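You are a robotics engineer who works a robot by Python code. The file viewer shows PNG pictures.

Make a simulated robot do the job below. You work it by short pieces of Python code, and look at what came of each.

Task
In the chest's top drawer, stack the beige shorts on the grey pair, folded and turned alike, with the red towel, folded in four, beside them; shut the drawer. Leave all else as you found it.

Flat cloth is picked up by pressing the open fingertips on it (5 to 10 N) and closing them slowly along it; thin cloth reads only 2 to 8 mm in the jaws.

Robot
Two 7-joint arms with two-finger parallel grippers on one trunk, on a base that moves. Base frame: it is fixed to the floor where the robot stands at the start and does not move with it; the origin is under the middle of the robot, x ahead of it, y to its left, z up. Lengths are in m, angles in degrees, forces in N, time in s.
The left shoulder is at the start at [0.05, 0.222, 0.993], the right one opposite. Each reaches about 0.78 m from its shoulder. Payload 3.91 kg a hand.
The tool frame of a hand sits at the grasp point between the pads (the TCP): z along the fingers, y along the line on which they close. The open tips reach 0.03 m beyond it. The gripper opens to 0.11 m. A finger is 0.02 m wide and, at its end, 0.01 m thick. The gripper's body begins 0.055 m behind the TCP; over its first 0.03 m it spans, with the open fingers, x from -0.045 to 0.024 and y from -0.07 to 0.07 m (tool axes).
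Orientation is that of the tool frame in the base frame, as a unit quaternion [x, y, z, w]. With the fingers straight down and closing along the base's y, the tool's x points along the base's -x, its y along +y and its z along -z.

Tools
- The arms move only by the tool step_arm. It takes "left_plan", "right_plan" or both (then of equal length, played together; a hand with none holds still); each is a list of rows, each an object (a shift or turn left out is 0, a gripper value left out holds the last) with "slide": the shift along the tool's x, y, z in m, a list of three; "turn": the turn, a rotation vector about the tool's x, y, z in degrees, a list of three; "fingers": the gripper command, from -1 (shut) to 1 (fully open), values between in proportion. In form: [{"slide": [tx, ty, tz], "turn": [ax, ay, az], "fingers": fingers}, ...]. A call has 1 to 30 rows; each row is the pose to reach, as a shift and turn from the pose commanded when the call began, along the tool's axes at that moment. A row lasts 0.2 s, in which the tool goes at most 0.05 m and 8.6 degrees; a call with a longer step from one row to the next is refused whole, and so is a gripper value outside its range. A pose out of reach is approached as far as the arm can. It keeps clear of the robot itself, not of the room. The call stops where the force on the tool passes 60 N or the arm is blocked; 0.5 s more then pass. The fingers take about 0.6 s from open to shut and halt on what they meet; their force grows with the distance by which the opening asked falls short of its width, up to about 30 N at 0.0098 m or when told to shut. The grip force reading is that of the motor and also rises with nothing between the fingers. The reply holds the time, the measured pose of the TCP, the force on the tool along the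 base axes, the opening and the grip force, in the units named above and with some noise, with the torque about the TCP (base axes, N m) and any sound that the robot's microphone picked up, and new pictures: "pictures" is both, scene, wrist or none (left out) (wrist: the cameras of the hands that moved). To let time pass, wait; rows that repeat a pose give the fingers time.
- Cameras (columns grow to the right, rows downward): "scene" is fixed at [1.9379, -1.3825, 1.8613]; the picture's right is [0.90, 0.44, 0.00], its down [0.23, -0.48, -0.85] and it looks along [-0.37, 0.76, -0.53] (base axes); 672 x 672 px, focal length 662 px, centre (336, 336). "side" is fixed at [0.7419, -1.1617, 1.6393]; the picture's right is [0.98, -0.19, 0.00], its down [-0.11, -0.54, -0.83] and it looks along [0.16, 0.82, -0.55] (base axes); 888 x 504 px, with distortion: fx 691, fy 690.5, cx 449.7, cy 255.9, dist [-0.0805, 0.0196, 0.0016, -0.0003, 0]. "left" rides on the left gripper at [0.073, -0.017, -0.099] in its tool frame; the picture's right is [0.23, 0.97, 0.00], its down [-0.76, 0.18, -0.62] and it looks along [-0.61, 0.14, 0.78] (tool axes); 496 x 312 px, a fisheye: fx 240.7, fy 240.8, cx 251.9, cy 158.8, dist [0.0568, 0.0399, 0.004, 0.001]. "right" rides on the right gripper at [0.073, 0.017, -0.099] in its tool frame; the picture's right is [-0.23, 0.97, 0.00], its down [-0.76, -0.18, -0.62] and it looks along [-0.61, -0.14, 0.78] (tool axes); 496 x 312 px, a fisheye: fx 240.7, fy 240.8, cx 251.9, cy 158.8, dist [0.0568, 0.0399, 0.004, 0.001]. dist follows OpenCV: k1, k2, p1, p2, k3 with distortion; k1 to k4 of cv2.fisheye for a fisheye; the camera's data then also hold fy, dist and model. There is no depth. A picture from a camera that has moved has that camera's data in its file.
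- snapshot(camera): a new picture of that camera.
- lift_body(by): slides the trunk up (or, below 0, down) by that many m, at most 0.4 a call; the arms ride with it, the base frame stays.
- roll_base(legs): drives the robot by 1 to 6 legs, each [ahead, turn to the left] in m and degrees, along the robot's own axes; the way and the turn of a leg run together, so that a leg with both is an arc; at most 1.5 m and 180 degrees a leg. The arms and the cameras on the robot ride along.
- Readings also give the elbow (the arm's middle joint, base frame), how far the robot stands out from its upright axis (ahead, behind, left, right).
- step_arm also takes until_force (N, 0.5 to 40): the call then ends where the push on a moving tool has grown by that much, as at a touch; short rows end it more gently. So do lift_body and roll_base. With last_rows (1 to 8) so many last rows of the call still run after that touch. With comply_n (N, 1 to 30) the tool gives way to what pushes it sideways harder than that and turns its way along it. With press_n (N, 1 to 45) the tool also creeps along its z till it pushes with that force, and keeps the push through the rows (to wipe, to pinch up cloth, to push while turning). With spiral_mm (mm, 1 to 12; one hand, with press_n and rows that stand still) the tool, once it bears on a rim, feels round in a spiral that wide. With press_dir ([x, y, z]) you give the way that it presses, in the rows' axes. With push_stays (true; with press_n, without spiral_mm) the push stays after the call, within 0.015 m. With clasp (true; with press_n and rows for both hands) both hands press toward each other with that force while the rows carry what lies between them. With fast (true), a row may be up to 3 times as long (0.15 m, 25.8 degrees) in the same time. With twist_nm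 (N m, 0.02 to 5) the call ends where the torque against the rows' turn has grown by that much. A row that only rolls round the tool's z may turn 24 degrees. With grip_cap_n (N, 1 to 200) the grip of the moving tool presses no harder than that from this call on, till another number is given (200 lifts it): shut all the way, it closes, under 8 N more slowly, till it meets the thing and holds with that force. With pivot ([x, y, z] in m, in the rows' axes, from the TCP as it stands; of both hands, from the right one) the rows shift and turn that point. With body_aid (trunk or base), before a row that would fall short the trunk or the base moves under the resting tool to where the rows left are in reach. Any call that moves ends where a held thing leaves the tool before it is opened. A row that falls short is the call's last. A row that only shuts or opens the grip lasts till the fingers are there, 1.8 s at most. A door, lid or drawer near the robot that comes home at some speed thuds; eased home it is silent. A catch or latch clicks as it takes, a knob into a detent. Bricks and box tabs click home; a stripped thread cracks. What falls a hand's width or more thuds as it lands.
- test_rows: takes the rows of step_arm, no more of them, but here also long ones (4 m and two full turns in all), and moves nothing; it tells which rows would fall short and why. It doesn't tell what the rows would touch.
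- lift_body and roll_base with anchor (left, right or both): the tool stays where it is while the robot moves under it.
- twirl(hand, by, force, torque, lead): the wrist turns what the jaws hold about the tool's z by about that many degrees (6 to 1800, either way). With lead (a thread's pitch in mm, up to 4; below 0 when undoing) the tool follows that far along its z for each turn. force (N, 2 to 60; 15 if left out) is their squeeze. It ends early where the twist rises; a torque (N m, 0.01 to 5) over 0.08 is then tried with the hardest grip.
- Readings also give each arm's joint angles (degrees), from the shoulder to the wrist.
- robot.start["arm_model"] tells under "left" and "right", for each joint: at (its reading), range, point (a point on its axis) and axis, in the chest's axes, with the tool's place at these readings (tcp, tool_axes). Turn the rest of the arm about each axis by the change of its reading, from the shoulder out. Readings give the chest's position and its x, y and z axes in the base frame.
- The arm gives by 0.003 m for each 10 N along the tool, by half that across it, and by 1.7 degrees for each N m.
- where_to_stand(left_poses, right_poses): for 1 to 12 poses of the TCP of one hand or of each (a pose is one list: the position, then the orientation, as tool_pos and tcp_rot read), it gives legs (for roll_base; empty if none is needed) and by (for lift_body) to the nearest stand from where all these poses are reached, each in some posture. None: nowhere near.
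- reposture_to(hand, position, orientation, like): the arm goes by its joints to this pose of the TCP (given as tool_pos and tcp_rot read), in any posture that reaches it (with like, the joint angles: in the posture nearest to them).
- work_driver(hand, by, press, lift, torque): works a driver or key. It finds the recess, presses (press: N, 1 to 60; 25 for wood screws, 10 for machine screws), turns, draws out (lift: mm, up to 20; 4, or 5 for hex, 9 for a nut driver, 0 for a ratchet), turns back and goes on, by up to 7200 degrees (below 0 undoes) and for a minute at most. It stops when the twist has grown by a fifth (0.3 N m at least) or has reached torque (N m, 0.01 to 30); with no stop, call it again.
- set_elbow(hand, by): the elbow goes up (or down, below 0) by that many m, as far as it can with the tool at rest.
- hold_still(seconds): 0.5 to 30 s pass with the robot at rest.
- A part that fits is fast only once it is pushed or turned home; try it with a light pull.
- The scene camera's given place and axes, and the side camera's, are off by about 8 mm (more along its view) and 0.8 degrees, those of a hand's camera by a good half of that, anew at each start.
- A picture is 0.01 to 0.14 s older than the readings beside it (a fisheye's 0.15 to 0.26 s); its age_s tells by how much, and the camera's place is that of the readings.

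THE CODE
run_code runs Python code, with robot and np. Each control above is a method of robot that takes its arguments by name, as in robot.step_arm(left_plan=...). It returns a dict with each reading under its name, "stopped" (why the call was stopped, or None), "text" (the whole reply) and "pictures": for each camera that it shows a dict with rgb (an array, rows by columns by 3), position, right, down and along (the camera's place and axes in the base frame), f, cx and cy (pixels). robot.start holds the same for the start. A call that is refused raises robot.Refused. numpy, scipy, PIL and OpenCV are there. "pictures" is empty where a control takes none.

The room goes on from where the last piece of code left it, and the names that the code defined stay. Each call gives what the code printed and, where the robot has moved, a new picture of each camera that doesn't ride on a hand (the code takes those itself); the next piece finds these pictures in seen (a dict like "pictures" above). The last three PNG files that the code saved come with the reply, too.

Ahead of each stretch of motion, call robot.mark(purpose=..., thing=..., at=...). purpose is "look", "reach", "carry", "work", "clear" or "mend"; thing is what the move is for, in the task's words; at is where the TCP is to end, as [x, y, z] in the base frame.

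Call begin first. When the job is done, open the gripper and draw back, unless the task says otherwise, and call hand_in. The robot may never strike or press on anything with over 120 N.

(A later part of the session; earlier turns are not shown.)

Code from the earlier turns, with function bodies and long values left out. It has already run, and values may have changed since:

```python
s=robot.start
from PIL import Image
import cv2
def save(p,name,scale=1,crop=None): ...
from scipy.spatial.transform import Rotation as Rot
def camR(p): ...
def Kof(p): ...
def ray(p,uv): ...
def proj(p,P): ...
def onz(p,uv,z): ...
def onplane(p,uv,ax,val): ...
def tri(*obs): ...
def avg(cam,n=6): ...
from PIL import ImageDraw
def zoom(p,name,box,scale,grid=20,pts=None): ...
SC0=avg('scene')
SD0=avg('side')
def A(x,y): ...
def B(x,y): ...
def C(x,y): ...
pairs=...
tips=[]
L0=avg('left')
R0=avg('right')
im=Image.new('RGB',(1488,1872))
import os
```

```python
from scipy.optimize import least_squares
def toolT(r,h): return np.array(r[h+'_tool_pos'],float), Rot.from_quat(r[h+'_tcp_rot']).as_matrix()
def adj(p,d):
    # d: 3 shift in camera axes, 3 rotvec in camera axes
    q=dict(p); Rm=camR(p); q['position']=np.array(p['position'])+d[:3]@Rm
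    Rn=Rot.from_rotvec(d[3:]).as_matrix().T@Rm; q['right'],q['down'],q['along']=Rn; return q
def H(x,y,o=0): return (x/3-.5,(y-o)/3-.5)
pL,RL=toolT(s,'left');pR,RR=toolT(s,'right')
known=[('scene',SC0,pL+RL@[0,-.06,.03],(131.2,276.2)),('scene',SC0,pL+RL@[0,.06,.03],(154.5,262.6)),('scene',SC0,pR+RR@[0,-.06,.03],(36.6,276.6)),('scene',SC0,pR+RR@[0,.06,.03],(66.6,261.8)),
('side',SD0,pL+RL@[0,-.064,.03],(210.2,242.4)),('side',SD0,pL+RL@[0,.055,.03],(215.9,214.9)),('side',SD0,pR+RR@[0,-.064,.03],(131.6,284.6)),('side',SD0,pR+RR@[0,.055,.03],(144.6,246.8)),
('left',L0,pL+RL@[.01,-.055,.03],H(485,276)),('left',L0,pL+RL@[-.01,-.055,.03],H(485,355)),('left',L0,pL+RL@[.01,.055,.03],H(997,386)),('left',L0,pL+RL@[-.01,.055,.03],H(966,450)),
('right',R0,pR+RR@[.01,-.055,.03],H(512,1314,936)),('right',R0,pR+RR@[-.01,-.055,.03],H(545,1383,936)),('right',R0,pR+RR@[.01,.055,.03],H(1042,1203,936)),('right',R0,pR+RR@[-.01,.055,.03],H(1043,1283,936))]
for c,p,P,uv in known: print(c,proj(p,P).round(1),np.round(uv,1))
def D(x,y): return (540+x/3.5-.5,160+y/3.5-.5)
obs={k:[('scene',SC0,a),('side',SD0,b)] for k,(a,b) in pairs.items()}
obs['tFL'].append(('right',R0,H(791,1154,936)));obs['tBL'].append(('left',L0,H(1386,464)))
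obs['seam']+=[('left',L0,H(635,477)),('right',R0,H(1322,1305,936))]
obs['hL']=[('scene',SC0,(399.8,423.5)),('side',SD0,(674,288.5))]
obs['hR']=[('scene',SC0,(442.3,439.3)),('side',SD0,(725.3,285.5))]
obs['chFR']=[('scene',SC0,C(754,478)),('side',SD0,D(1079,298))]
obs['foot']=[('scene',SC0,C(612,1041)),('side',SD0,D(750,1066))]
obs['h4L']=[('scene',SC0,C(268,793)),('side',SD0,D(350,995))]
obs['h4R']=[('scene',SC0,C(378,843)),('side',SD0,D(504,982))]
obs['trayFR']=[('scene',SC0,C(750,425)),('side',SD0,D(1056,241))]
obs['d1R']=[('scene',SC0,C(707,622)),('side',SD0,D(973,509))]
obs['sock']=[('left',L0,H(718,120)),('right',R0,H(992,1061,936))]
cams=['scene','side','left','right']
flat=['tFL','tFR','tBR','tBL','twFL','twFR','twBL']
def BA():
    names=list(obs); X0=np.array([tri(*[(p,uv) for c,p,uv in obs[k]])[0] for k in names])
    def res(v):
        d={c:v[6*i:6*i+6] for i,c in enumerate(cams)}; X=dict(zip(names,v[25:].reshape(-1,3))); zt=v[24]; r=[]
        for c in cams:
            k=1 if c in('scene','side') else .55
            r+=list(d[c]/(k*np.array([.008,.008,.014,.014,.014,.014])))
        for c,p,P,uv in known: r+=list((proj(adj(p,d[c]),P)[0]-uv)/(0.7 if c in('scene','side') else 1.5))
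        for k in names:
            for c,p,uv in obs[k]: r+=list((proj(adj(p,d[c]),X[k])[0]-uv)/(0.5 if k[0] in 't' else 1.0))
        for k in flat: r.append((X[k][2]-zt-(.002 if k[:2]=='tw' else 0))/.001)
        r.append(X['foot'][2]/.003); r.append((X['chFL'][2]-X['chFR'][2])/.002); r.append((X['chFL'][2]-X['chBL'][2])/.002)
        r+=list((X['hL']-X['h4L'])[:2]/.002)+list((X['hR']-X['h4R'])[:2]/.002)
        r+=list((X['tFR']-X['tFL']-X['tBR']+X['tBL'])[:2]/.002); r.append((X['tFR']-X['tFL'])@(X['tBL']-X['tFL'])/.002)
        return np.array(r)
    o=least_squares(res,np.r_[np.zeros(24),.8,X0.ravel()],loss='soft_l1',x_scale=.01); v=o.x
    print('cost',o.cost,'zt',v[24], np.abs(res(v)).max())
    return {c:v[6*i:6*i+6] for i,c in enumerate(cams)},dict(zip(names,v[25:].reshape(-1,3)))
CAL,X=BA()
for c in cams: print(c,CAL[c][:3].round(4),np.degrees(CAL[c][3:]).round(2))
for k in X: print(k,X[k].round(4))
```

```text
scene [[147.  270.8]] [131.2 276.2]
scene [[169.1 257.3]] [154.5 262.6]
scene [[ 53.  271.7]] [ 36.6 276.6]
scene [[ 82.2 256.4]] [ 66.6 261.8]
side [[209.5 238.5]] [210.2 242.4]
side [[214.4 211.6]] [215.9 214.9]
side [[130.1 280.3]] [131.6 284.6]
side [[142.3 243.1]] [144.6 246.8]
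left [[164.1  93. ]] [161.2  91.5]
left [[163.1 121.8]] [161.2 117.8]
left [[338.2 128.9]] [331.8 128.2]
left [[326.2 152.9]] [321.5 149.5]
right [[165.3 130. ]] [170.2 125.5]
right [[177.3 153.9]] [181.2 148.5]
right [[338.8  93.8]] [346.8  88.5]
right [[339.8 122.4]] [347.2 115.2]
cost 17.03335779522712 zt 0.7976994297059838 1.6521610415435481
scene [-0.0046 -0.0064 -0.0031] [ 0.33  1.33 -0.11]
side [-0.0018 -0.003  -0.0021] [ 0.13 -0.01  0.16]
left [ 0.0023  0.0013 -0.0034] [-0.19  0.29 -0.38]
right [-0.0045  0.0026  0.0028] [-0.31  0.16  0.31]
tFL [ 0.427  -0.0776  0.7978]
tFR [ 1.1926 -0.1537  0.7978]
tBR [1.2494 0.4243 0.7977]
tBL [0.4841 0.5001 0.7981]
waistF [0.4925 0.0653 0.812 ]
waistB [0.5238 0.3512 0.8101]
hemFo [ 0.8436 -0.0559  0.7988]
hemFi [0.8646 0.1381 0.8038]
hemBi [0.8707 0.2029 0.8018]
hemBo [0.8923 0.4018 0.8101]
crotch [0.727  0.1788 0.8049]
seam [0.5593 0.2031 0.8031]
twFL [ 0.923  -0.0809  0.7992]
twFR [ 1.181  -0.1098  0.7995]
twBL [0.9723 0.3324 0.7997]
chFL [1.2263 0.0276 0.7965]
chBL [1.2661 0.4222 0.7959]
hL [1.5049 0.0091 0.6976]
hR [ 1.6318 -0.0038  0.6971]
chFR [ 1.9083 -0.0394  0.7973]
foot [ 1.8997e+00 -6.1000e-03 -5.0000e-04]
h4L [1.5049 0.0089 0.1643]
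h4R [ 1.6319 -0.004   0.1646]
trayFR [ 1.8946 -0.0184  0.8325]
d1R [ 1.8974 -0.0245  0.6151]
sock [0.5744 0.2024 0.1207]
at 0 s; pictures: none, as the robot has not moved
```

```python
def cal(p,c): return adj(p,CAL[c])
e=X['tFR']-X['tFL']; TH=np.arctan2(e[1],e[0]); print(np.degrees(TH), np.degrees(np.arctan2(*(X['chFR']-X['chFL'])[[1,0]])))
U=np.array([np.cos(TH),np.sin(TH),0]);V=np.array([-np.sin(TH),np.cos(TH),0]);Z=np.array([0,0,1.]);O=np.r_[X['tFL'][:2],0]
RM=np.array([U,V,Z])
def room(P): return (np.array(P)-O)@RM.T
def base(q): return O+np.array(q,float)@RM
for k in X: print(k,room(X[k]).round(3))
print('robot',room([0,0,0]))
Rc=cal(R0,'right')
for uv in [H(5,985,936),H(100,1180,936),H(195,1360,936),H(158,1265,936),H(60,1070,936),H(240,1420,936),H(310,1575,936),H(232,1380,936)]:
    print(np.round(uv),room(onz(Rc,uv,0)).round(2))
print('scene floor', room(onz(cal(SC0,'scene'),[(0,671),(336,671),(500,671),(0,490),(60,428),(0,485)],0)).round(2))
print('green', room(onz(cal(SC0,'scene'),[C(712,632),C(884,250)],.798)).round(3))
# top-down rectified views
def topview(p,u0,u1,v0,v1,z,res=0.001):
    us=np.arange(u0,u1,res);vs=np.arange(v1,v0,-res);uu,vv=np.meshgrid(us,vs)
    P=base(np.c_[uu.ravel(),vv.ravel(),np.full(uu.size,z)])
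    c=(P-p['position'])@camR(p).T
    if p.get('model')=='fisheye': uv=proj(p,P)
    else:
        x=c[:,0]/c[:,2];y=c[:,1]/c[:,2]
        if p.get('model')=='radial':
            k1,k2,p1,p2,k3=p['dist'];r2=x*x+y*y;f=1+k1*r2+k2*r2**2+k3*r2**3
            x,y=x*f+2*p1*x*y+p2*(r2+2*x*x),y*f+p1*(r2+2*y*y)+2*p2*x*y
        uv=np.c_[p['f']*x+p['cx'],p.get('fy',p['f'])*y+p['cy']]; uv[c[:,2]<0]=-10
    im=cv2.remap(np.asarray(p['rgb']).astype(np.uint8),uv[:,0].reshape(uu.shape).astype('f4'),uv[:,1].reshape(uu.shape).astype('f4'),cv2.INTER_CUBIC)
    im=Image.fromarray(im);d=ImageDraw.Draw(im); g=0.05 if res<0.002 else 0.25
    for u in np.arange(np.ceil(u0/g)*g,u1,g):
        d.text(((u-u0)/res+2,2),'%.2f'%u,fill=(255,255,0))
        for v in np.arange(np.ceil(v0/g)*g,v1,g):
            x=(u-u0)/res;y=(v1-v)/res; d.line([(x-2,y),(x+2,y)],fill=(0,90,0)); d.line([(x,y-2),(x,y+2)],fill=(0,90,0))
    for v in np.arange(np.ceil(v0/g)*g,v1,g): d.text((2,(v1-v)/res-5),'%.2f'%v,fill=(255,255,0))
    return im
topview(cal(SD0,'side'),-.05,.85,-.05,.62,.801,.0007).save('a.png')
topview(Rc,-1.2,2.2,-2.5,.7,0,.004).save('b.png')
```

```text
-5.672530545204203 -5.614503833512054
tFL [0.    0.    0.798]
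tFR [ 0.769 -0.     0.798]
tBR [0.769 0.581 0.798]
tBL [-0.     0.581  0.798]
waistF [0.051 0.149 0.812]
waistB [0.054 0.436 0.81 ]
hemFo [0.412 0.063 0.799]
hemFi [0.414 0.258 0.804]
hemBi [0.414 0.323 0.802]
hemBo [0.416 0.523 0.81 ]
crotch [0.273 0.285 0.805]
seam [0.104 0.293 0.803]
twFL [0.494 0.046 0.799]
twFR [0.753 0.043 0.8  ]
twBL [0.502 0.462 0.8  ]
chFL [0.785 0.184 0.796]
chBL [0.786 0.58  0.796]
hL [1.064 0.193 0.698]
hR [1.192 0.193 0.697]
chFR [1.47  0.184 0.797]
foot [ 1.458e+00  2.170e-01 -1.000e-03]
h4L [1.064 0.193 0.164]
h4R [1.192 0.192 0.165]
trayFR [1.455 0.204 0.833]
d1R [1.458 0.198 0.615]
sock [0.119 0.293 0.121]
robot [-0.43255454  0.03506563  0.        ]
[ 1. 16.] [[-0.33 -1.26  0.  ]]
[33. 81.] [[ 0.04 -1.27  0.  ]]
[ 64. 141.] [[ 0.46 -1.29  0.  ]]
[ 52. 109.] [[ 0.24 -1.24  0.  ]]
[20. 44.] [[-0.16 -1.23  0.  ]]
[ 80. 161.] [[ 0.63 -1.27  0.  ]]
[103. 212.] [[ 1.17 -1.41  0.  ]]
[ 77. 148.] [[ 0.53 -1.23  0.  ]]
scene floor [[ 0.22 -0.65  0.  ]
 [ 1.07 -0.15  0.  ]
 [ 1.49  0.1  -0.  ]
 [-0.42 -0.18  0.  ]
 [-0.53  0.19  0.  ]
 [-0.45 -0.16  0.  ]]
green [[ 1.489 -0.005  0.798]
 [ 1.489  0.575  0.798]]
at 0 s; pictures: a.png, b.png
```

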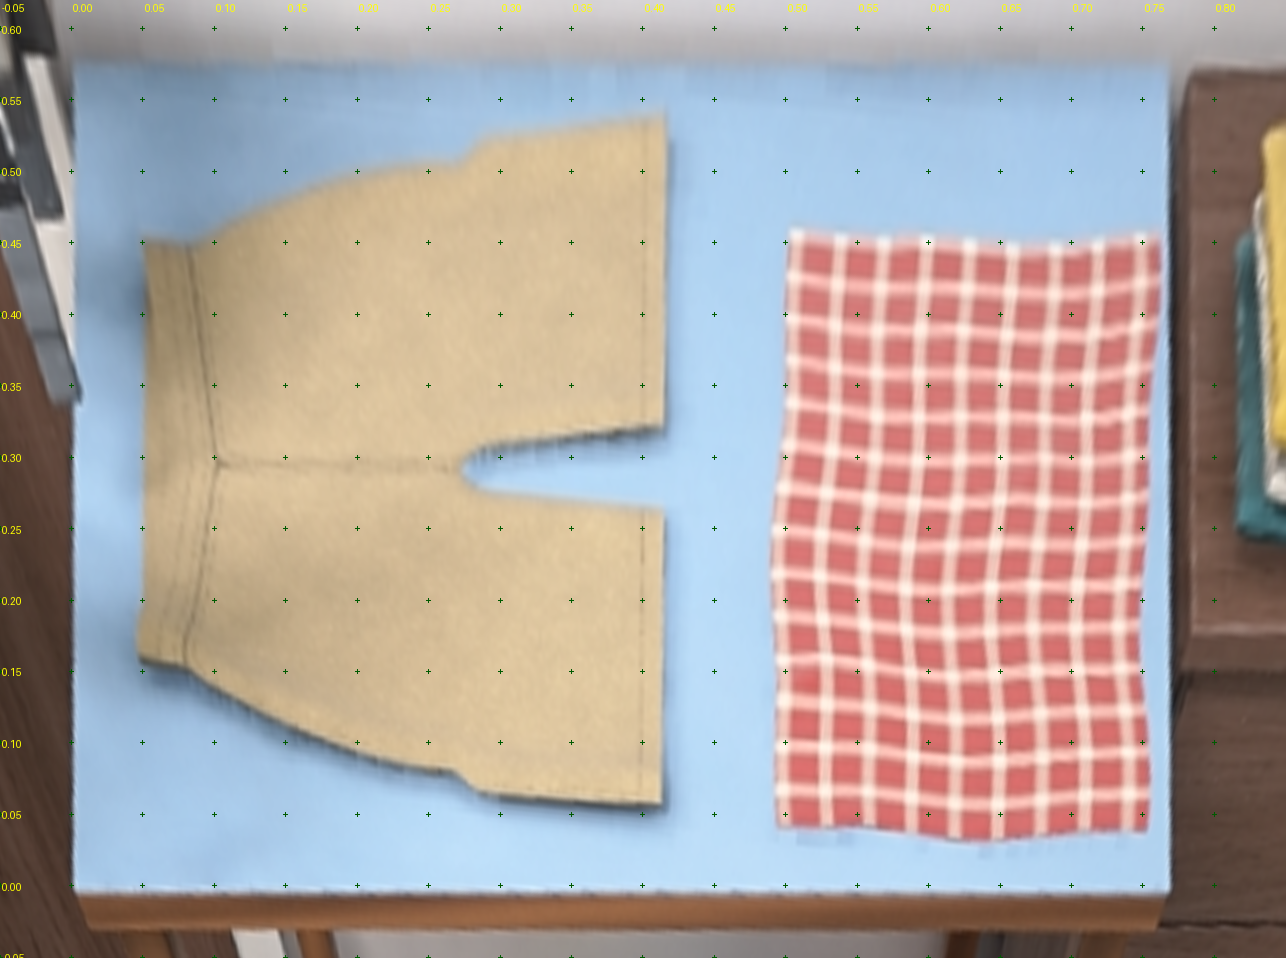

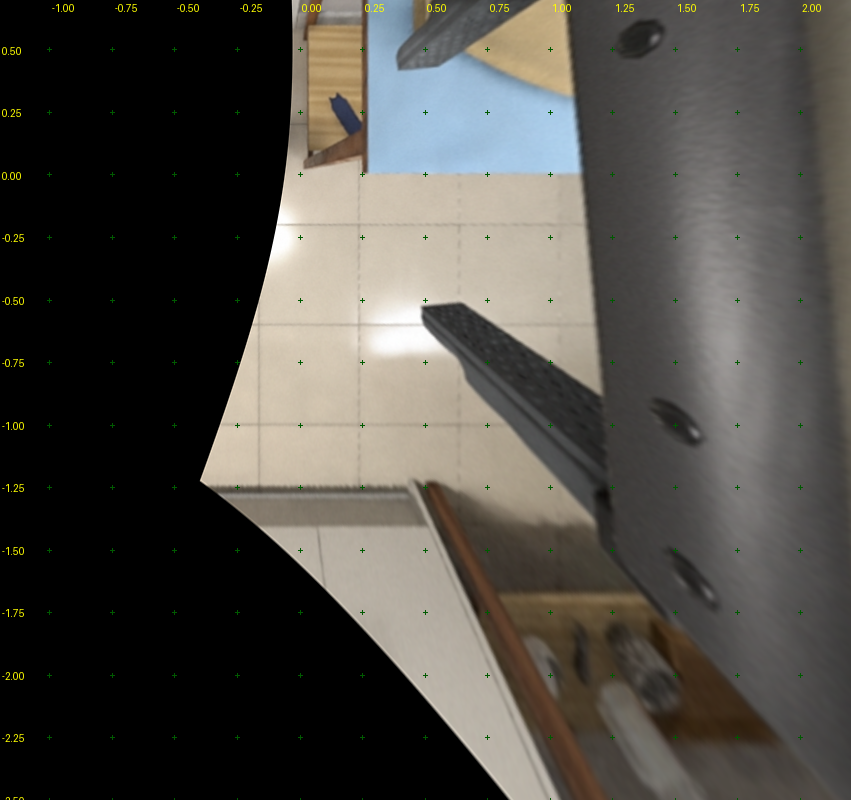

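```python
zoom(SC0,'a.png',(0,110,180,510),3); zoom(SD0,'b.png',(0,300,260,504),4)
sc=cal(SC0,'scene');sd=cal(SD0,'side')
print(tri((sc,(72,374)),(sd,(110,438))))
print(tri((sc,(14,418)),(sd,(22,515))))
def quat_room(Rr): return Rot.from_matrix(RM.T@Rr).as_quat()
def frame(zd,yd):
    z=np.array(zd,float);z/=np.linalg.norm(z);y=np.array(yd,float);y-=z*(y@z);y/=np.linalg.norm(y);return np.c_[np.cross(y,z),y,z]
def pose(q,Rr): return [float(a) for a in np.r_[base(q),quat_room(Rr)]]
Rd=frame([0,0,-1],[-1,0,0])
for name,kw in {'far':dict(left_poses=[pose([.1,.44,.83],Rd)],right_poses=[pose([.38,.5,.83],Rd)]),
 'handle':dict(right_poses=[pose([1.128,.155,.697],frame([0,1,0],[0,0,1])),pose([1.128,-.15,.697],frame([0,1,0],[0,0,1]))])}.items():
    try: print(name,robot.where_to_stand(**kw)['text'])
    except Exception as ex: print(ex)
```

```text
(array([0.1541, 0.0948, 0.3943]), [0.0066, 0.0066])
(array([-0.0859,  0.0018,  0.2107]), [0.0328, 0.0328])
far legs: None
by: None
handle legs: [[0.0, -24.8], [1.0738, 0.0], [0.0, 84.8]]
by: -0.2
at 0 s; pictures: scene, side, a.png, b.png
```

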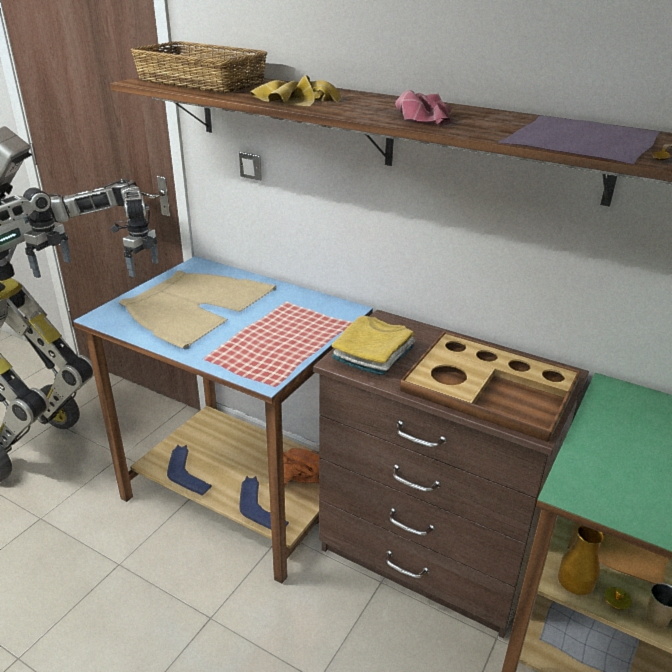

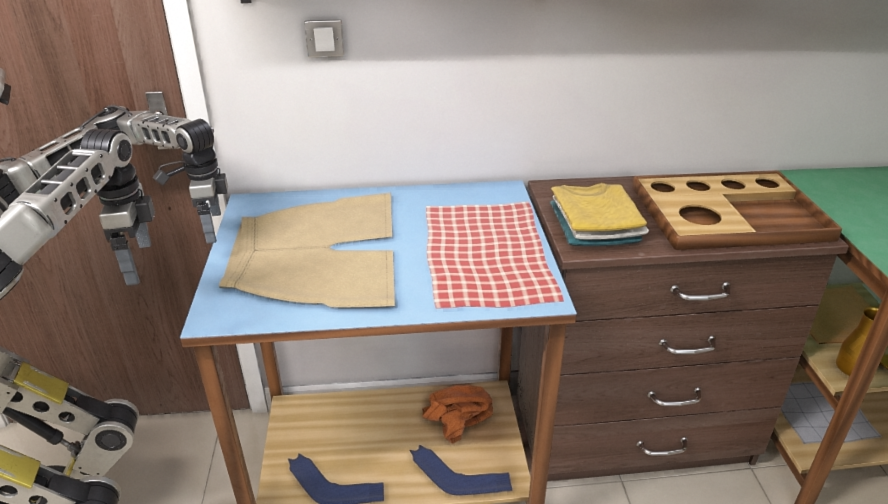

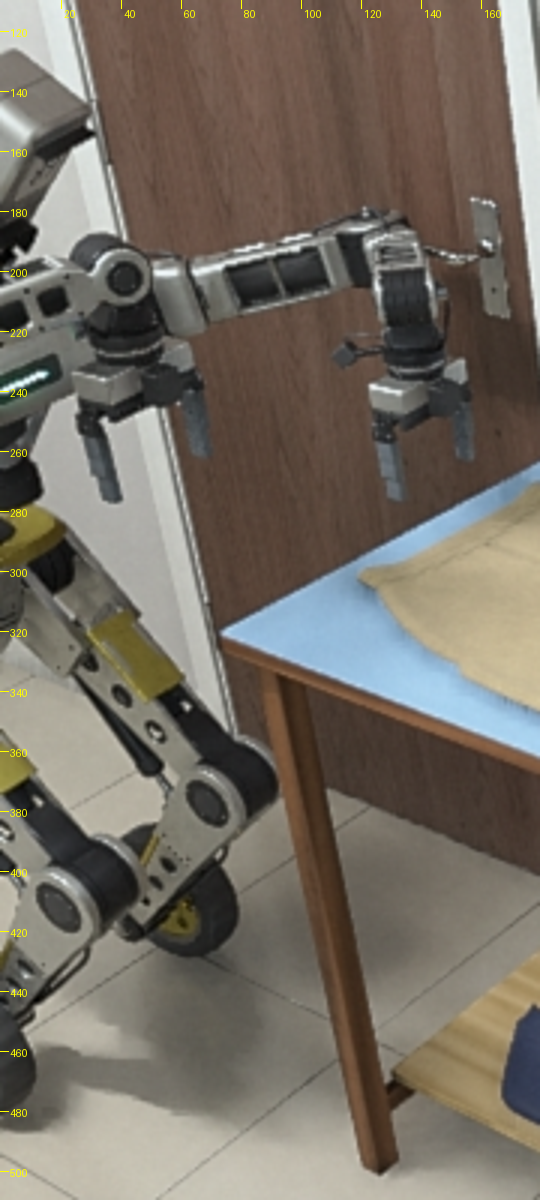

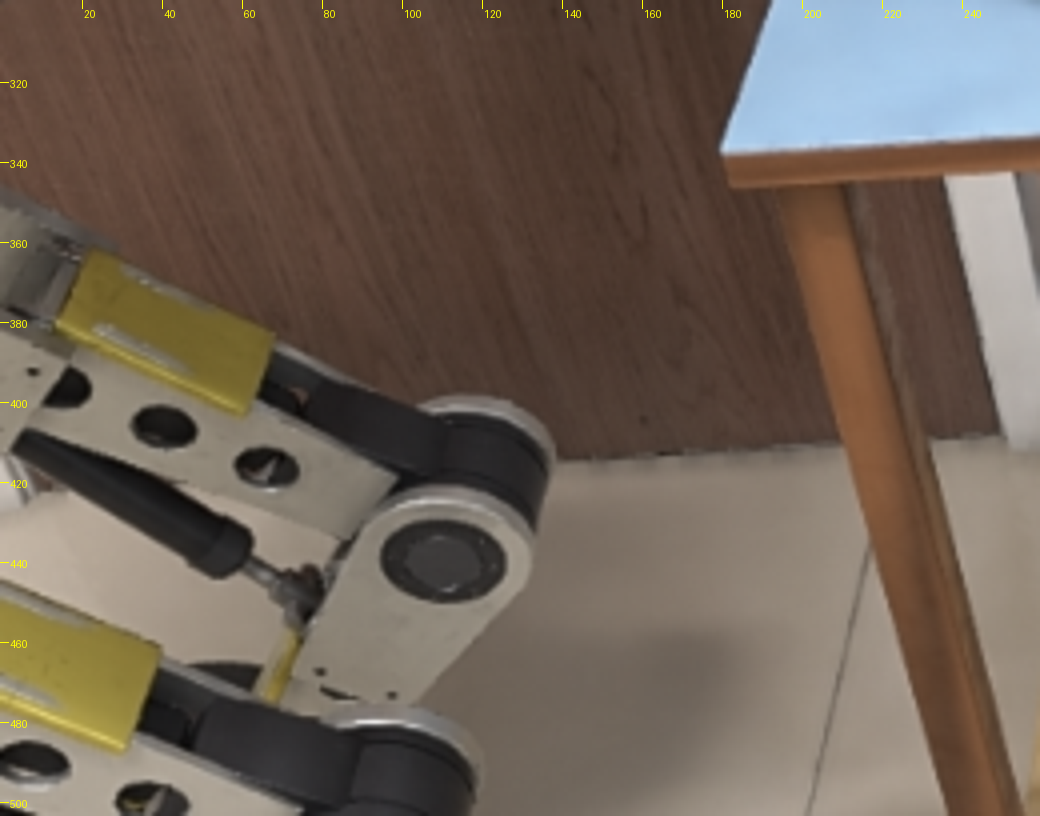

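```python
print(room(onz(sd,[(685,297),(703,297.3),(722,295)],.697)).round(4)); print(room(onz(sc,[(402,434),(415,439.8),(430,444.3)],.697)).round(4))
print(room(tri((sd,(703.5,297.3)),(sc,(415.3,440)))[0]))
AM=s['arm_model']
def fk(h,q,full=False):
    m=AM[h];Rm=np.eye(3);t=np.zeros(3);pts=[];axs=[]
    for a,p,ax,qq in zip(m['at'],m['point'],m['axis'],q):
        p=np.array(p);ax=np.array(ax)/np.linalg.norm(ax); pts.append(Rm@p+t);axs.append(Rm@ax)
        Rj=Rot.from_rotvec(ax*np.radians(qq-a)).as_matrix(); t=Rm@(p-Rj@p)+t; Rm=Rm@Rj
    T=np.array(m['tool_axes']); 
    out=(Rm@np.array(m['tcp'])+t,Rm@Rot.from_matrix(T.T).as_matrix())
    return out+(np.array(pts),np.array(axs)) if full else out
def chestT(st):
    u,v,hd,z=st; c,s_=np.cos(np.radians(hd)),np.sin(np.radians(hd))
    return np.array([u,v,z]),np.array([[c,-s_,0],[s_,c,0],[0,0,1]])
def ik(h,st,q,Rr,q0=None,marg=3):
    o,Rc_=chestT(st);p=Rc_.T@(np.array(q)-o);Rt=Rc_.T@Rr
    rg=np.array(AM[h]['range']);lo,hi=rg[:,0]+marg,rg[:,1]-marg;lo[3]=12
    q0=np.clip(np.array(AM[h]['at'] if q0 is None else q0,float),lo+.01,hi-.01)
    def res(x):
        P,Rm=fk(h,x);return np.r_[(P-p)*1000,np.degrees(Rot.from_matrix(Rt.T@Rm).as_rotvec())*3,(x-q0)*.01]
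    r=least_squares(res,q0,bounds=(lo,hi),max_nfev=60);e=res(r.x)
    return r.x,np.linalg.norm(e[:3]),np.linalg.norm(e[3:6])/3
st=(0.68,-0.45,90,.993)
for pitch in(0,15):
  for sy in(1,-1):
    Rr=frame([0,np.cos(np.radians(pitch)),-np.sin(np.radians(pitch))],[0,0,sy]);q=None
    for v in(.05,.155,0,-.15):
        q,e1,e2=ik('right',st,[1.128,v,.697],Rr,q);print(pitch,sy,v,q.round(),round(e1,1),round(e2,1))
```

```text
[[1.0774 0.1586 0.697 ]
 [1.1189 0.1532 0.697 ]
 [1.1672 0.1571 0.697 ]]
[[1.0887 0.1564 0.697 ]
 [1.1292 0.1529 0.697 ]
 [1.1713 0.157  0.697 ]]
[1.12631637 0.16317595 0.6883    ]
0 1 0.05 [  59.   71. -114.   86.  -73.  -56. -107.] 0.0 0.0
0 1 0.155 [  63.   55. -112.   63.  -73.  -46.  -97.] 0.0 0.0
0 1 0 [  57.   77. -116.   94.  -75.  -61. -108.] 0.0 0.0
0 1 -0.15 [  47.   89. -126.  108.  -86.  -79. -109.] 0.0 0.0
0 -1 0.05 [ 110.   73. -144.   97. -161.   19. -169.] 36.7 41.4
0 -1 0.155 [  89.   57. -125.   70. -161.    9. -169.] 29.2 35.7
0 -1 0 [ 111.   82. -144.  105. -161.   22. -169.] 41.3 44.5
0 -1 -0.15 [  45.  112.  -85.  127. -161.   17. -169.] 60.3 51.9
15 1 0.05 [  72.   77. -120.   94.  -61.  -37. -117.] 0.0 0.0
15 1 0.155 [  73.   60. -117.   71.  -61.  -28. -108.] 0.0 0.0
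15 1 0 [  70.   84. -121.  102.  -65.  -40. -118.] 0.0 0.0
15 1 -0.15 [  61.  101. -130.  117.  -84.  -53. -112.] 0.0 0.0
15 -1 0.05 [ 108.   71. -144.   96. -161.   20. -169.] 26.2 29.0
15 -1 0.155 [  93.   56. -132.   71. -161.    9. -169.] 18.5 22.6
15 -1 0 [ 109.   79. -144.  105. -161.   27. -169.] 33.7 32.9
15 -1 -0.15 [  22.  112.  -66.  128. -161.   21. -169.] 47.2 40.8
at 0 s; pictures: none, as the robot has not moved
```

```python
last=s
def stand(r):
    x,y,h=r['robot x, y, heading'];q=room([x,y,0]);return (round(q[0],4),round(q[1],4),round(h-np.degrees(TH),2),r['chest position'][2])
def rp(r,h):
    p,Rm=toolT(r,h);return room(p),RM@Rm
def show(r):
    global last; last=r
    print('t',r['time'],'stopped',r['stopped'],'stand',stand(r))
    for h in('left','right'):
        p,Rm=rp(r,h);print(h,p.round(4),'z',Rm[:,2].round(2),'y',Rm[:,1].round(2),'F',(RM@np.array(r[h+'_ft_force'])).round(1),'w',r[h+'_width'],'g',r[h+'_grasp_force'],'q',np.round(r[h+'_joint angles']))
    std=('time','left_','right_','trunk travel','robot x','stands out','chest ')
    ex=[l for l in r['text'].split('\n') if not l.startswith(std)]
    if ex: print(ex)
def mark(pu,th,q): robot.mark(purpose=pu,thing=th,at=[round(float(a),3) for a in base(q)])
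print(stand(s))
mark('reach',"the chest's top drawer",[0.78,-0.08,1.006])
r=robot.roll_base(legs=[[0,-77.5],[1.0*np.radians(72),72],[0.18*np.pi/2,90]]);show(r);print(r['stands out'])
```

```text
(np.float64(-0.4318), np.float64(0.0336), np.float64(5.47), 0.9926)
t 13.3 stopped None stand (np.float64(0.7072), np.float64(-0.4548), np.float64(90.47), 0.9926)
left [0.479  0.0174 0.8912] z [ 0.  0. -1.] y [-1.   -0.02 -0.  ] F [ 0.3  1.3 -2.1] w 0.11 g 0.2 q [102.  45. -90.  92.  99. -98.  47.]
right [ 0.7858 -0.0607  1.0061] z [ 0.  0. -1.] y [-1.   -0.01  0.  ] F [-1.7 -0.1  1.3] w 0.11 g 0.1 q [ 126.   27.  -96.   95.  -58.   97. -112.]
['cut short: leg 2, 3']
[0.52, 0.29, 0.48, 0.4]
at 13 s; pictures: scene, side
```

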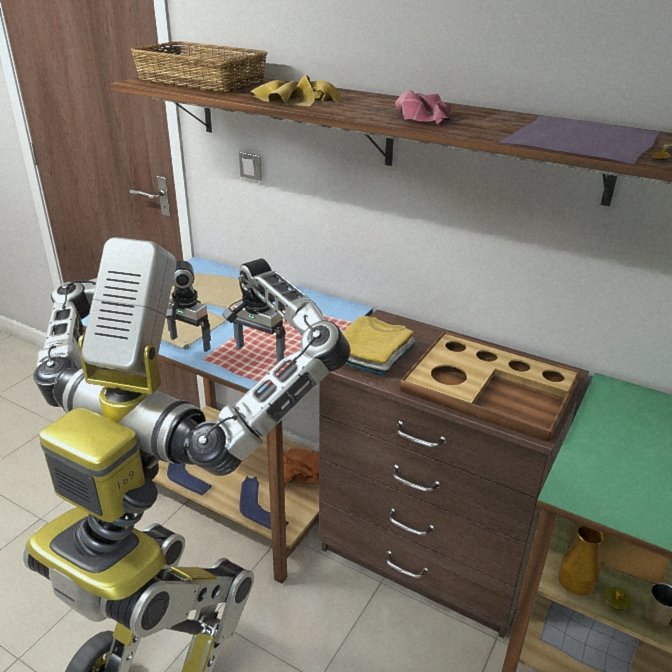

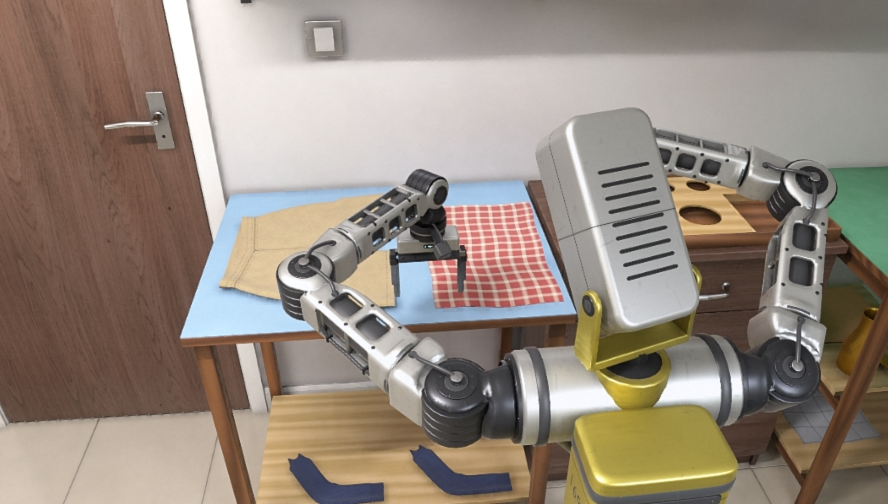

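```python
from scipy.spatial.transform import Slerp
from scipy.interpolate import PchipInterpolator
def fw(w): return float(np.clip(w/0.055-1,-1,1))
def path(h,wps,step=0.04,ang=7.5,n=None,ease=True,start=None):
    """wps: list of (pos,R or None,width or None) in room frame -> dense list of poses"""
    p0,R0_=start if start is not None else rp(last,h)
    P=[p0];Rs=[R0_];W=[None]
    for w in wps:
        P.append(np.array(w[0],float));Rs.append(Rs[-1] if len(w)<2 or w[1] is None else w[1]);W.append(w[2] if len(w)>2 else None)
    c=[0]
    for i in range(1,len(P)):
        c.append(c[-1]+max(np.linalg.norm(P[i]-P[i-1])/step,np.degrees(Rot.from_matrix(Rs[i-1].T@Rs[i]).magnitude())/ang,1e-3))
    c=np.array(c);f=PchipInterpolator(c,np.array(P)) if len(P)>2 else (lambda t:P[0]+(P[1]-P[0])*t/c[1]);sl=Slerp(c,Rot.from_matrix(np.array(Rs)))
    N=n or max(1,int(np.ceil(c[-1]*(1.1 if ease else 1))))
    while True:
        x=np.arange(1,N+1)/N
        if ease and N>3: x=x-0.35*np.sin(2*np.pi*x)/(2*np.pi)*0.6
        t=np.clip(x*c[-1],0,c[-1]);out=[]
        for tt in t:
            k=min(np.searchsorted(c,tt-1e-9),len(P)-1);w=None
            for j in range(k+1):
                if W[j] is not None:w=W[j]
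            out.append((np.array(f(tt)),sl(tt).as_matrix(),w))
        pp=[p0]+[o[0] for o in out];rr=[R0_]+[o[1] for o in out]
        ok=all(np.linalg.norm(pp[i+1]-pp[i])<.049 and np.degrees(Rot.from_matrix(rr[i].T@rr[i+1]).magnitude())<8.45 for i in range(N))
        if ok or n: return out
        N+=1
def rows(h,poses,start=None):
    p0,R0_=start if start is not None else rp(last,h);out=[]
    for p,Rr,w in poses:
        d={'slide':[float(a) for a in R0_.T@(p-p0)],'turn':[float(a) for a in np.degrees(Rot.from_matrix(R0_.T@Rr).as_rotvec())]}
        if w is not None:d['fingers']=fw(w)
        out.append(d)
    return out
def plan(left=None,right=None,**k):
    ps={h:path(h,w,**k) for h,w in(('left',left),('right',right)) if w}
    N=max(len(v) for v in ps.values())
    ps={h:(ps[h] if len(ps[h])==N else path(h,w,**{**k,'n':N})) for h,w in(('left',left),('right',right)) if w}
    return {h+'_plan':rows(h,v) for h,v in ps.items()}
def test(pl):
    r=robot.test_rows(**pl);print(len(list(pl.values())[0]),'rows:',r['text']);return r
def go(pl,**k):
    r=robot.step_arm(**pl,**k);show(r);return r
Rh=frame([0,np.cos(np.radians(10)),-np.sin(np.radians(10))],[0,0,1])
_,Rn=rp(last,'right');Rmid=Slerp([0,1],Rot.from_matrix([Rn,Rh]))(.55).as_matrix()
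pl=plan(right=[([1.02,-.03,.90],Rmid,.06),([1.128,.085,.707],Rh,.06)])
test(pl)
```

```text
17 rows: right hand would fall short: row 14, 15, 16, 17 (row 14: joint 3, 5 at its end (1 is at the shoulder); short by 0.03 m and 6.0 degrees; another posture of the arm reaches the last pose; with body_aid the robot looks for a place from which the rows are in reach)
at 13 s; pictures: scene, side
```

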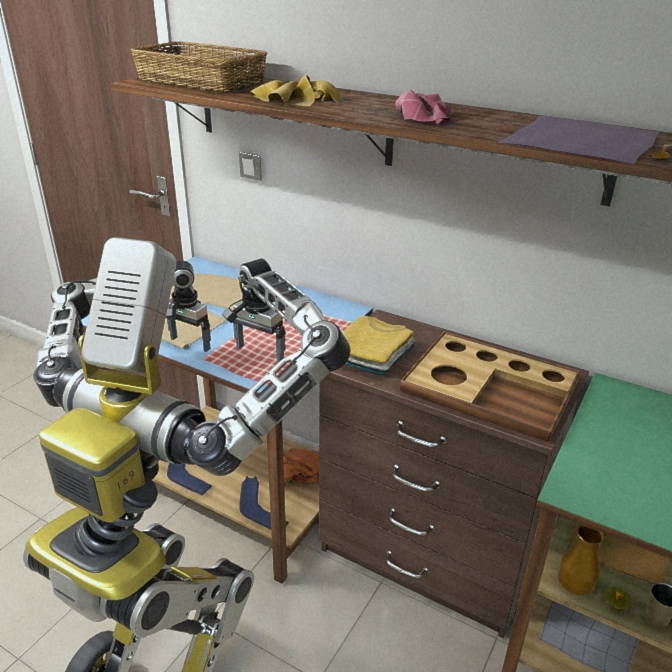

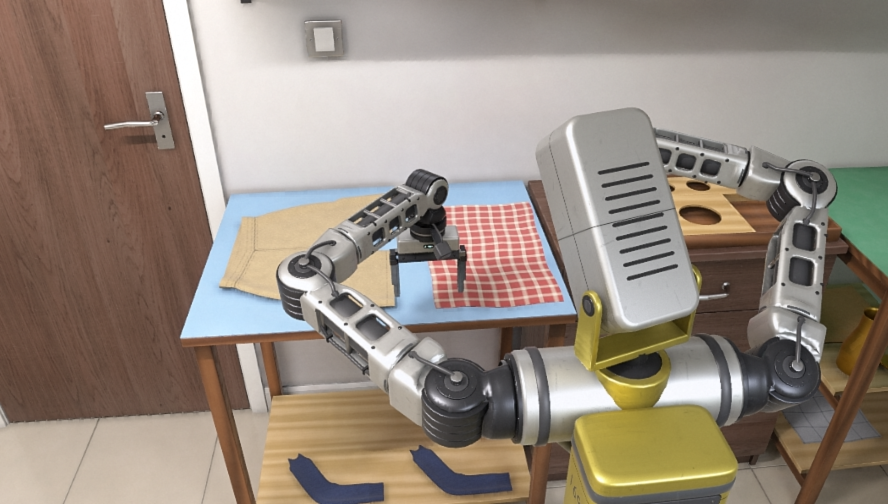

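```python
def fkroom(h,st,q):
    o,Rc_=chestT(st);P,Rm,pts,axs=fk(h,q,True);return o+Rc_@P,Rc_@Rm,o+pts@Rc_.T
st=stand(last);qa=np.array(last['right_joint angles'])
qb,e1,e2=ik('right',st,[1.128,.075,.709],Rh,[68,70,-116,85,-65,-45,-110]);print(qb.round(),e1,e2)
qs=[]
for t in np.linspace(0,1,25)[1:]:
    P,Rm,pts=fkroom('right',st,qa+(qb-qa)*t);qs.append((P,Rm,.06))
    print(round(t,2),P.round(3),Rm[:,2].round(2),pts[3].round(2))
plj={'right_plan':rows('right',qs)};test(plj)
for pitch in (10,25):
  for sy in (1,-1):
    Rr=frame([0,np.cos(np.radians(pitch)),-np.sin(np.radians(pitch))],[0,0,sy])
    print(pitch,sy);test(plan(right=[([1.02,-.03,.90],Slerp([0,1],Rot.from_matrix([Rn,Rr]))(.55).as_matrix(),.06),([1.128,.085,.707],Rr,.06)]))
```

```text
[  70.   72. -117.   93.  -58.  -42. -120.] 0.0006408796621037351 0.000467619641370032
0.04 [ 0.781 -0.046  0.992] [-0.1  -0.01 -0.99] [ 1.05 -0.17  1.14]
0.08 [ 0.776 -0.033  0.979] [-0.2  -0.01 -0.98] [ 1.06 -0.17  1.13]
0.12 [ 0.773 -0.019  0.966] [-0.29  0.   -0.96] [ 1.07 -0.17  1.11]
0.17 [ 0.771 -0.005  0.953] [-0.38  0.02 -0.93] [ 1.08 -0.17  1.1 ]
0.21 [0.77  0.009 0.941] [-0.46  0.05 -0.89] [ 1.09 -0.17  1.09]
0.25 [0.771 0.023 0.929] [-0.53  0.08 -0.85] [ 1.1  -0.17  1.08]
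0.29 [0.775 0.038 0.917] [-0.58  0.12 -0.8 ] [ 1.1  -0.17  1.07]
0.33 [0.78  0.052 0.906] [-0.63  0.17 -0.76] [ 1.11 -0.18  1.06]
0.38 [0.788 0.066 0.893] [-0.67  0.23 -0.71] [ 1.12 -0.18  1.05]
0.42 [0.798 0.08  0.881] [-0.69  0.29 -0.66] [ 1.13 -0.18  1.04]
0.46 [0.811 0.092 0.868] [-0.71  0.36 -0.61] [ 1.13 -0.19  1.03]
0.5 [0.825 0.104 0.855] [-0.71  0.42 -0.57] [ 1.14 -0.19  1.02]
0.54 [0.842 0.114 0.842] [-0.69  0.49 -0.53] [ 1.15 -0.2   1.01]
0.58 [0.861 0.122 0.828] [-0.67  0.56 -0.49] [ 1.15 -0.21  1.  ]
0.62 [0.883 0.129 0.814] [-0.64  0.63 -0.45] [ 1.16 -0.22  0.99]
0.67 [0.906 0.133 0.8  ] [-0.59  0.69 -0.41] [ 1.17 -0.22  0.98]
0.71 [0.93  0.135 0.786] [-0.54  0.75 -0.38] [ 1.17 -0.23  0.97]
0.75 [0.957 0.135 0.772] [-0.47  0.81 -0.35] [ 1.18 -0.24  0.97]
0.79 [0.984 0.132 0.759] [-0.4   0.86 -0.32] [ 1.18 -0.25  0.96]
0.83 [1.012 0.126 0.747] [-0.33  0.9  -0.29] [ 1.19 -0.26  0.96]
0.88 [1.041 0.117 0.735] [-0.25  0.93 -0.27] [ 1.19 -0.27  0.95]
0.92 [1.07  0.106 0.725] [-0.17  0.96 -0.24] [ 1.2  -0.28  0.95]
0.96 [1.099 0.092 0.716] [-0.08  0.97 -0.21] [ 1.2  -0.29  0.95]
1.0 [1.128 0.075 0.709] [-0.    0.98 -0.17] [ 1.21 -0.3   0.95]
24 rows: every row is in reach
10 1
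17 rows: right hand would fall short: row 14, 15, 16, 17 (row 14: joint 3, 5 at its end (1 is at the shoulder); short by 0.03 m and 6.0 degrees; another posture of the arm reaches the last pose; with body_aid the robot looks for a place from which the rows are in reach)
10 -1
17 rows: right hand would fall short: row 12, 13, 14, 15, 16, 17 (row 12: joint 5 at its end (1 is at the shoulder); short by 0.003 m and 1.0 degrees; another posture of the arm reaches the last pose; with body_aid the robot looks for a place from which the rows are in reach)
25 1
16 rows: every row is in reach
25 -1
16 rows: right hand would fall short: row 11, 12, 13, 14, 15, 16 (row 11: joint 3, 7 at its end (1 is at the shoulder); short by 0.024 m and 5.0 degrees; another posture of the arm reaches the last pose; with body_aid the robot looks for a place from which the rows are in reach)
at 13 s; pictures: scene, side
```

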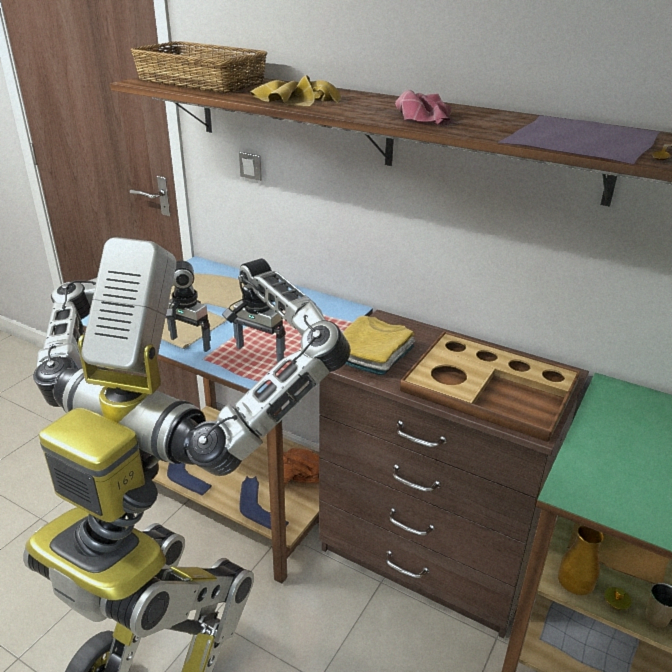

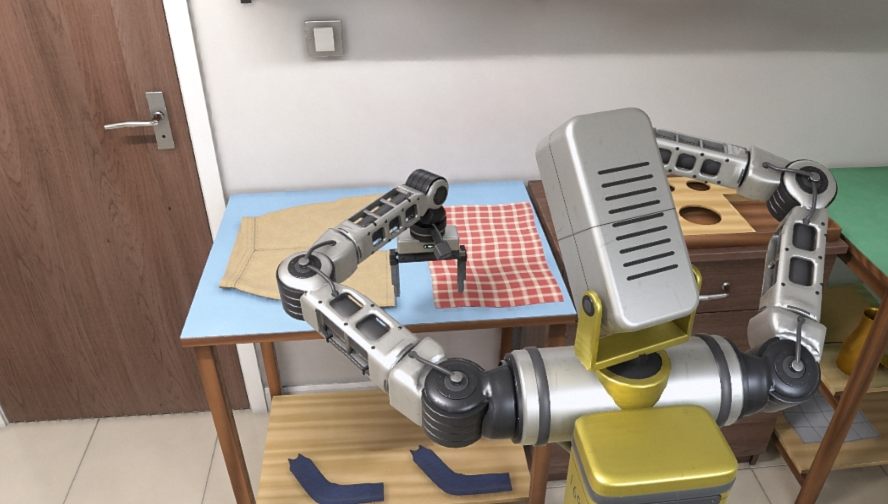

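```python
def jr(t): return fkroom('right',st,qa+(qb-qa)*t)[1]
wps=[([.85,-.03,.94],jr(.25),.06),([.93,.0,.86],jr(.5),.06),([1.03,.04,.77],jr(.75),.06),([1.128,.085,.707],Rh,.06)]
ps=path('right',wps,ang=7.8)
test({'right_plan':rows('right',ps+[(np.array([1.128,.15,.696]),Rh,None),(np.array([1.128,0,.696]),Rh,None),(np.array([1.128,-.17,.696]),Rh,None)])})
q=qa
for p,Rr,w in ps:
    q,e1,e2=ik('right',st,p,Rr,q);print(p.round(3),q.round(),round(e1,1))
```

```text
22 rows: every row is in reach
[ 0.794 -0.056  0.997] [ 124.   32.  -96.   98.  -58.   93. -111.] 0.0
[ 0.804 -0.051  0.988] [ 122.   36.  -96.  101.  -59.   89. -110.] 0.0
[ 0.814 -0.046  0.977] [ 120.   41.  -96.  103.  -59.   84. -110.] 0.0
[ 0.826 -0.041  0.965] [ 117.   47.  -96.  105.  -60.   79. -111.] 0.0
[ 0.839 -0.035  0.951] [ 114.   52.  -96.  107.  -60.   74. -112.] 0.0
[ 0.854 -0.028  0.936] [ 111.   58.  -96.  109.  -60.   68. -114.] 0.0
[ 0.871 -0.022  0.919] [ 108.   64.  -97.  112.  -62.   61. -114.] 0.0
[ 0.89  -0.015  0.899] [ 104.   70.  -98.  114.  -63.   53. -115.] 0.0
[ 0.911 -0.007  0.879] [ 100.   75. -100.  115.  -62.   44. -118.] 0.0
[0.933 0.001 0.857] [  95.   79. -101.  115.  -59.   35. -124.] 0.0
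[0.958 0.011 0.833] [  91.   82. -104.  114.  -58.   25. -126.] 0.0
[0.984 0.021 0.809] [  85.   84. -104.  113.  -51.   15. -135.] 0.0
[1.009 0.031 0.786] [  64.   84.  -88.  110.  -29.    7. -158.] 0.0
[1.033 0.041 0.768] [  21.   80.  -46.  107.  -22.    4. -169.] 0.0
[1.054 0.051 0.752] [   8.   75.  -32.  104.  -27.   -1. -169.] 0.0
[1.074 0.06  0.739] [   3.   70.  -26.  101.  -32.   -4. -169.] 0.0
[1.093 0.068 0.727] [   1.   65.  -22.   98.  -36.   -7. -169.] 0.0
[1.111 0.077 0.716] [   0.   59.  -19.   95.  -41.   -9. -169.] 0.0
[1.128 0.085 0.707] [   1.   53.  -16.   91.  -47.  -11. -169.] 0.0
at 13 s; pictures: scene, side
```

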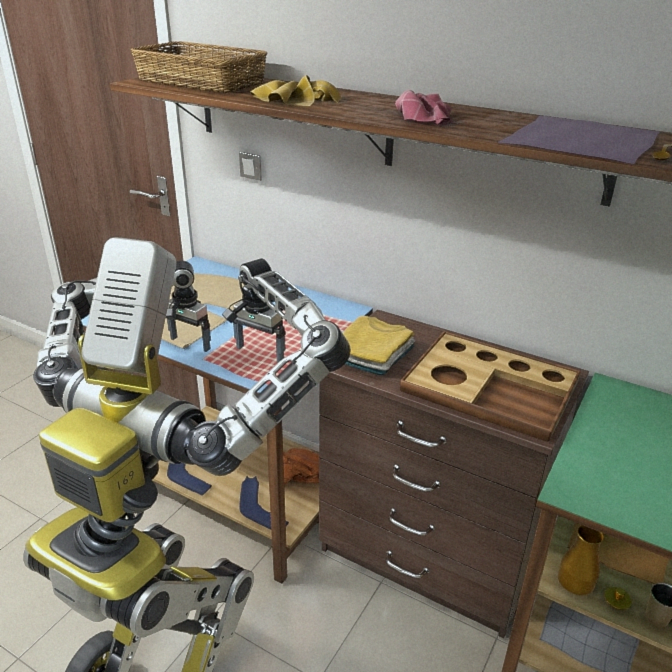

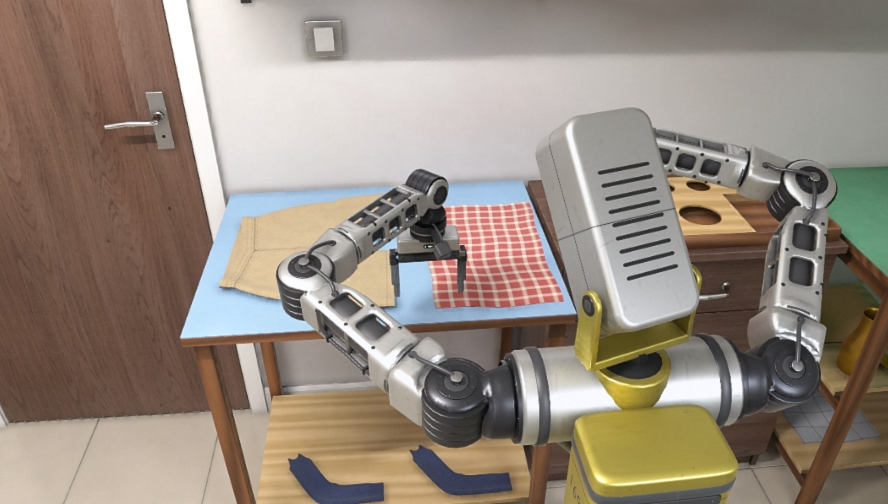

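```python
def jpath(h,st,qa,qb,via,w=None,N=20,pend=None,Rend=None):
    """wrist joints and joint 3 go linearly; TCP follows a spline through via"""
    Pa=fkroom(h,st,qa)[0];Pb=fkroom(h,st,qb)[0];pts=np.array([Pa]+list(via)+[Pb])
    from scipy.interpolate import CubicSpline
    f=CubicSpline(np.linspace(0,1,len(pts)),pts);out=[];x=np.arange(1,N+1)/N;x=x-.2*np.sin(2*np.pi*x)/(2*np.pi)
    for t in x:
        q=qa+(qb-qa)*t
        def res(y):
            qq=q.copy();qq[[0,1,3]]=y;return fkroom(h,st,qq)[0]-f(t)
        q[[0,1,3]]=least_squares(res,q[[0,1,3]]).x;P,Rm,_=fkroom(h,st,q);out.append((P,Rm,w))
    return out
qb,_,_=ik('right',st,[1.128,.085,.707],Rh,qb)
ps=jpath('right',st,qa,qb,[[.92,.01,.865]],.06,N=21)
print(max(np.degrees(Rot.from_matrix(ps[i][1].T@ps[i+1][1]).magnitude()) for i in range(20)))
t=test({'right_plan':rows('right',ps+[(np.array([1.128,.15,.696]),Rh,None),(np.array([1.128,0,.696]),Rh,None),(np.array([1.128,-.17,.696]),Rh,None)])})
if 'every row' in t['text']:
    mark('reach',"the top drawer's handle",[1.128,.085,.707])
    r=go({'right_plan':rows('right',ps)})
    R1=avg('right',3);zoom(R1,'a.png',(0,0,496,312),2.5,pts=proj(cal(R1,'right'),base([[1.128,.155,.695],[1.064,.193,.697],[1.192,.193,.697]])))
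```

```text
8.44313532199306
24 rows: every row is in reach
t 17.9 stopped None stand (np.float64(0.7073), np.float64(-0.455), np.float64(90.37), 0.9918)
left [0.4793 0.0169 0.8915] z [ 0.  0. -1.] y [-1.   -0.01 -0.  ] F [ 0.3  0.4 -1.3] w 0.11 g 0.0 q [102.  45. -90.  92.  99. -98.  47.]
right [1.1284 0.0851 0.7076] z [-0.    0.99 -0.17] y [-0.    0.17  0.99] F [-1.8  3.  -0.6] w 0.0601 g 0.1 q [  76.   69. -124.   90.  -57.  -43. -117.]
["right joints allow a turn about the tool's z of: [300.0, -60.0]"]
at 18 s; pictures: scene, side, a.png
```

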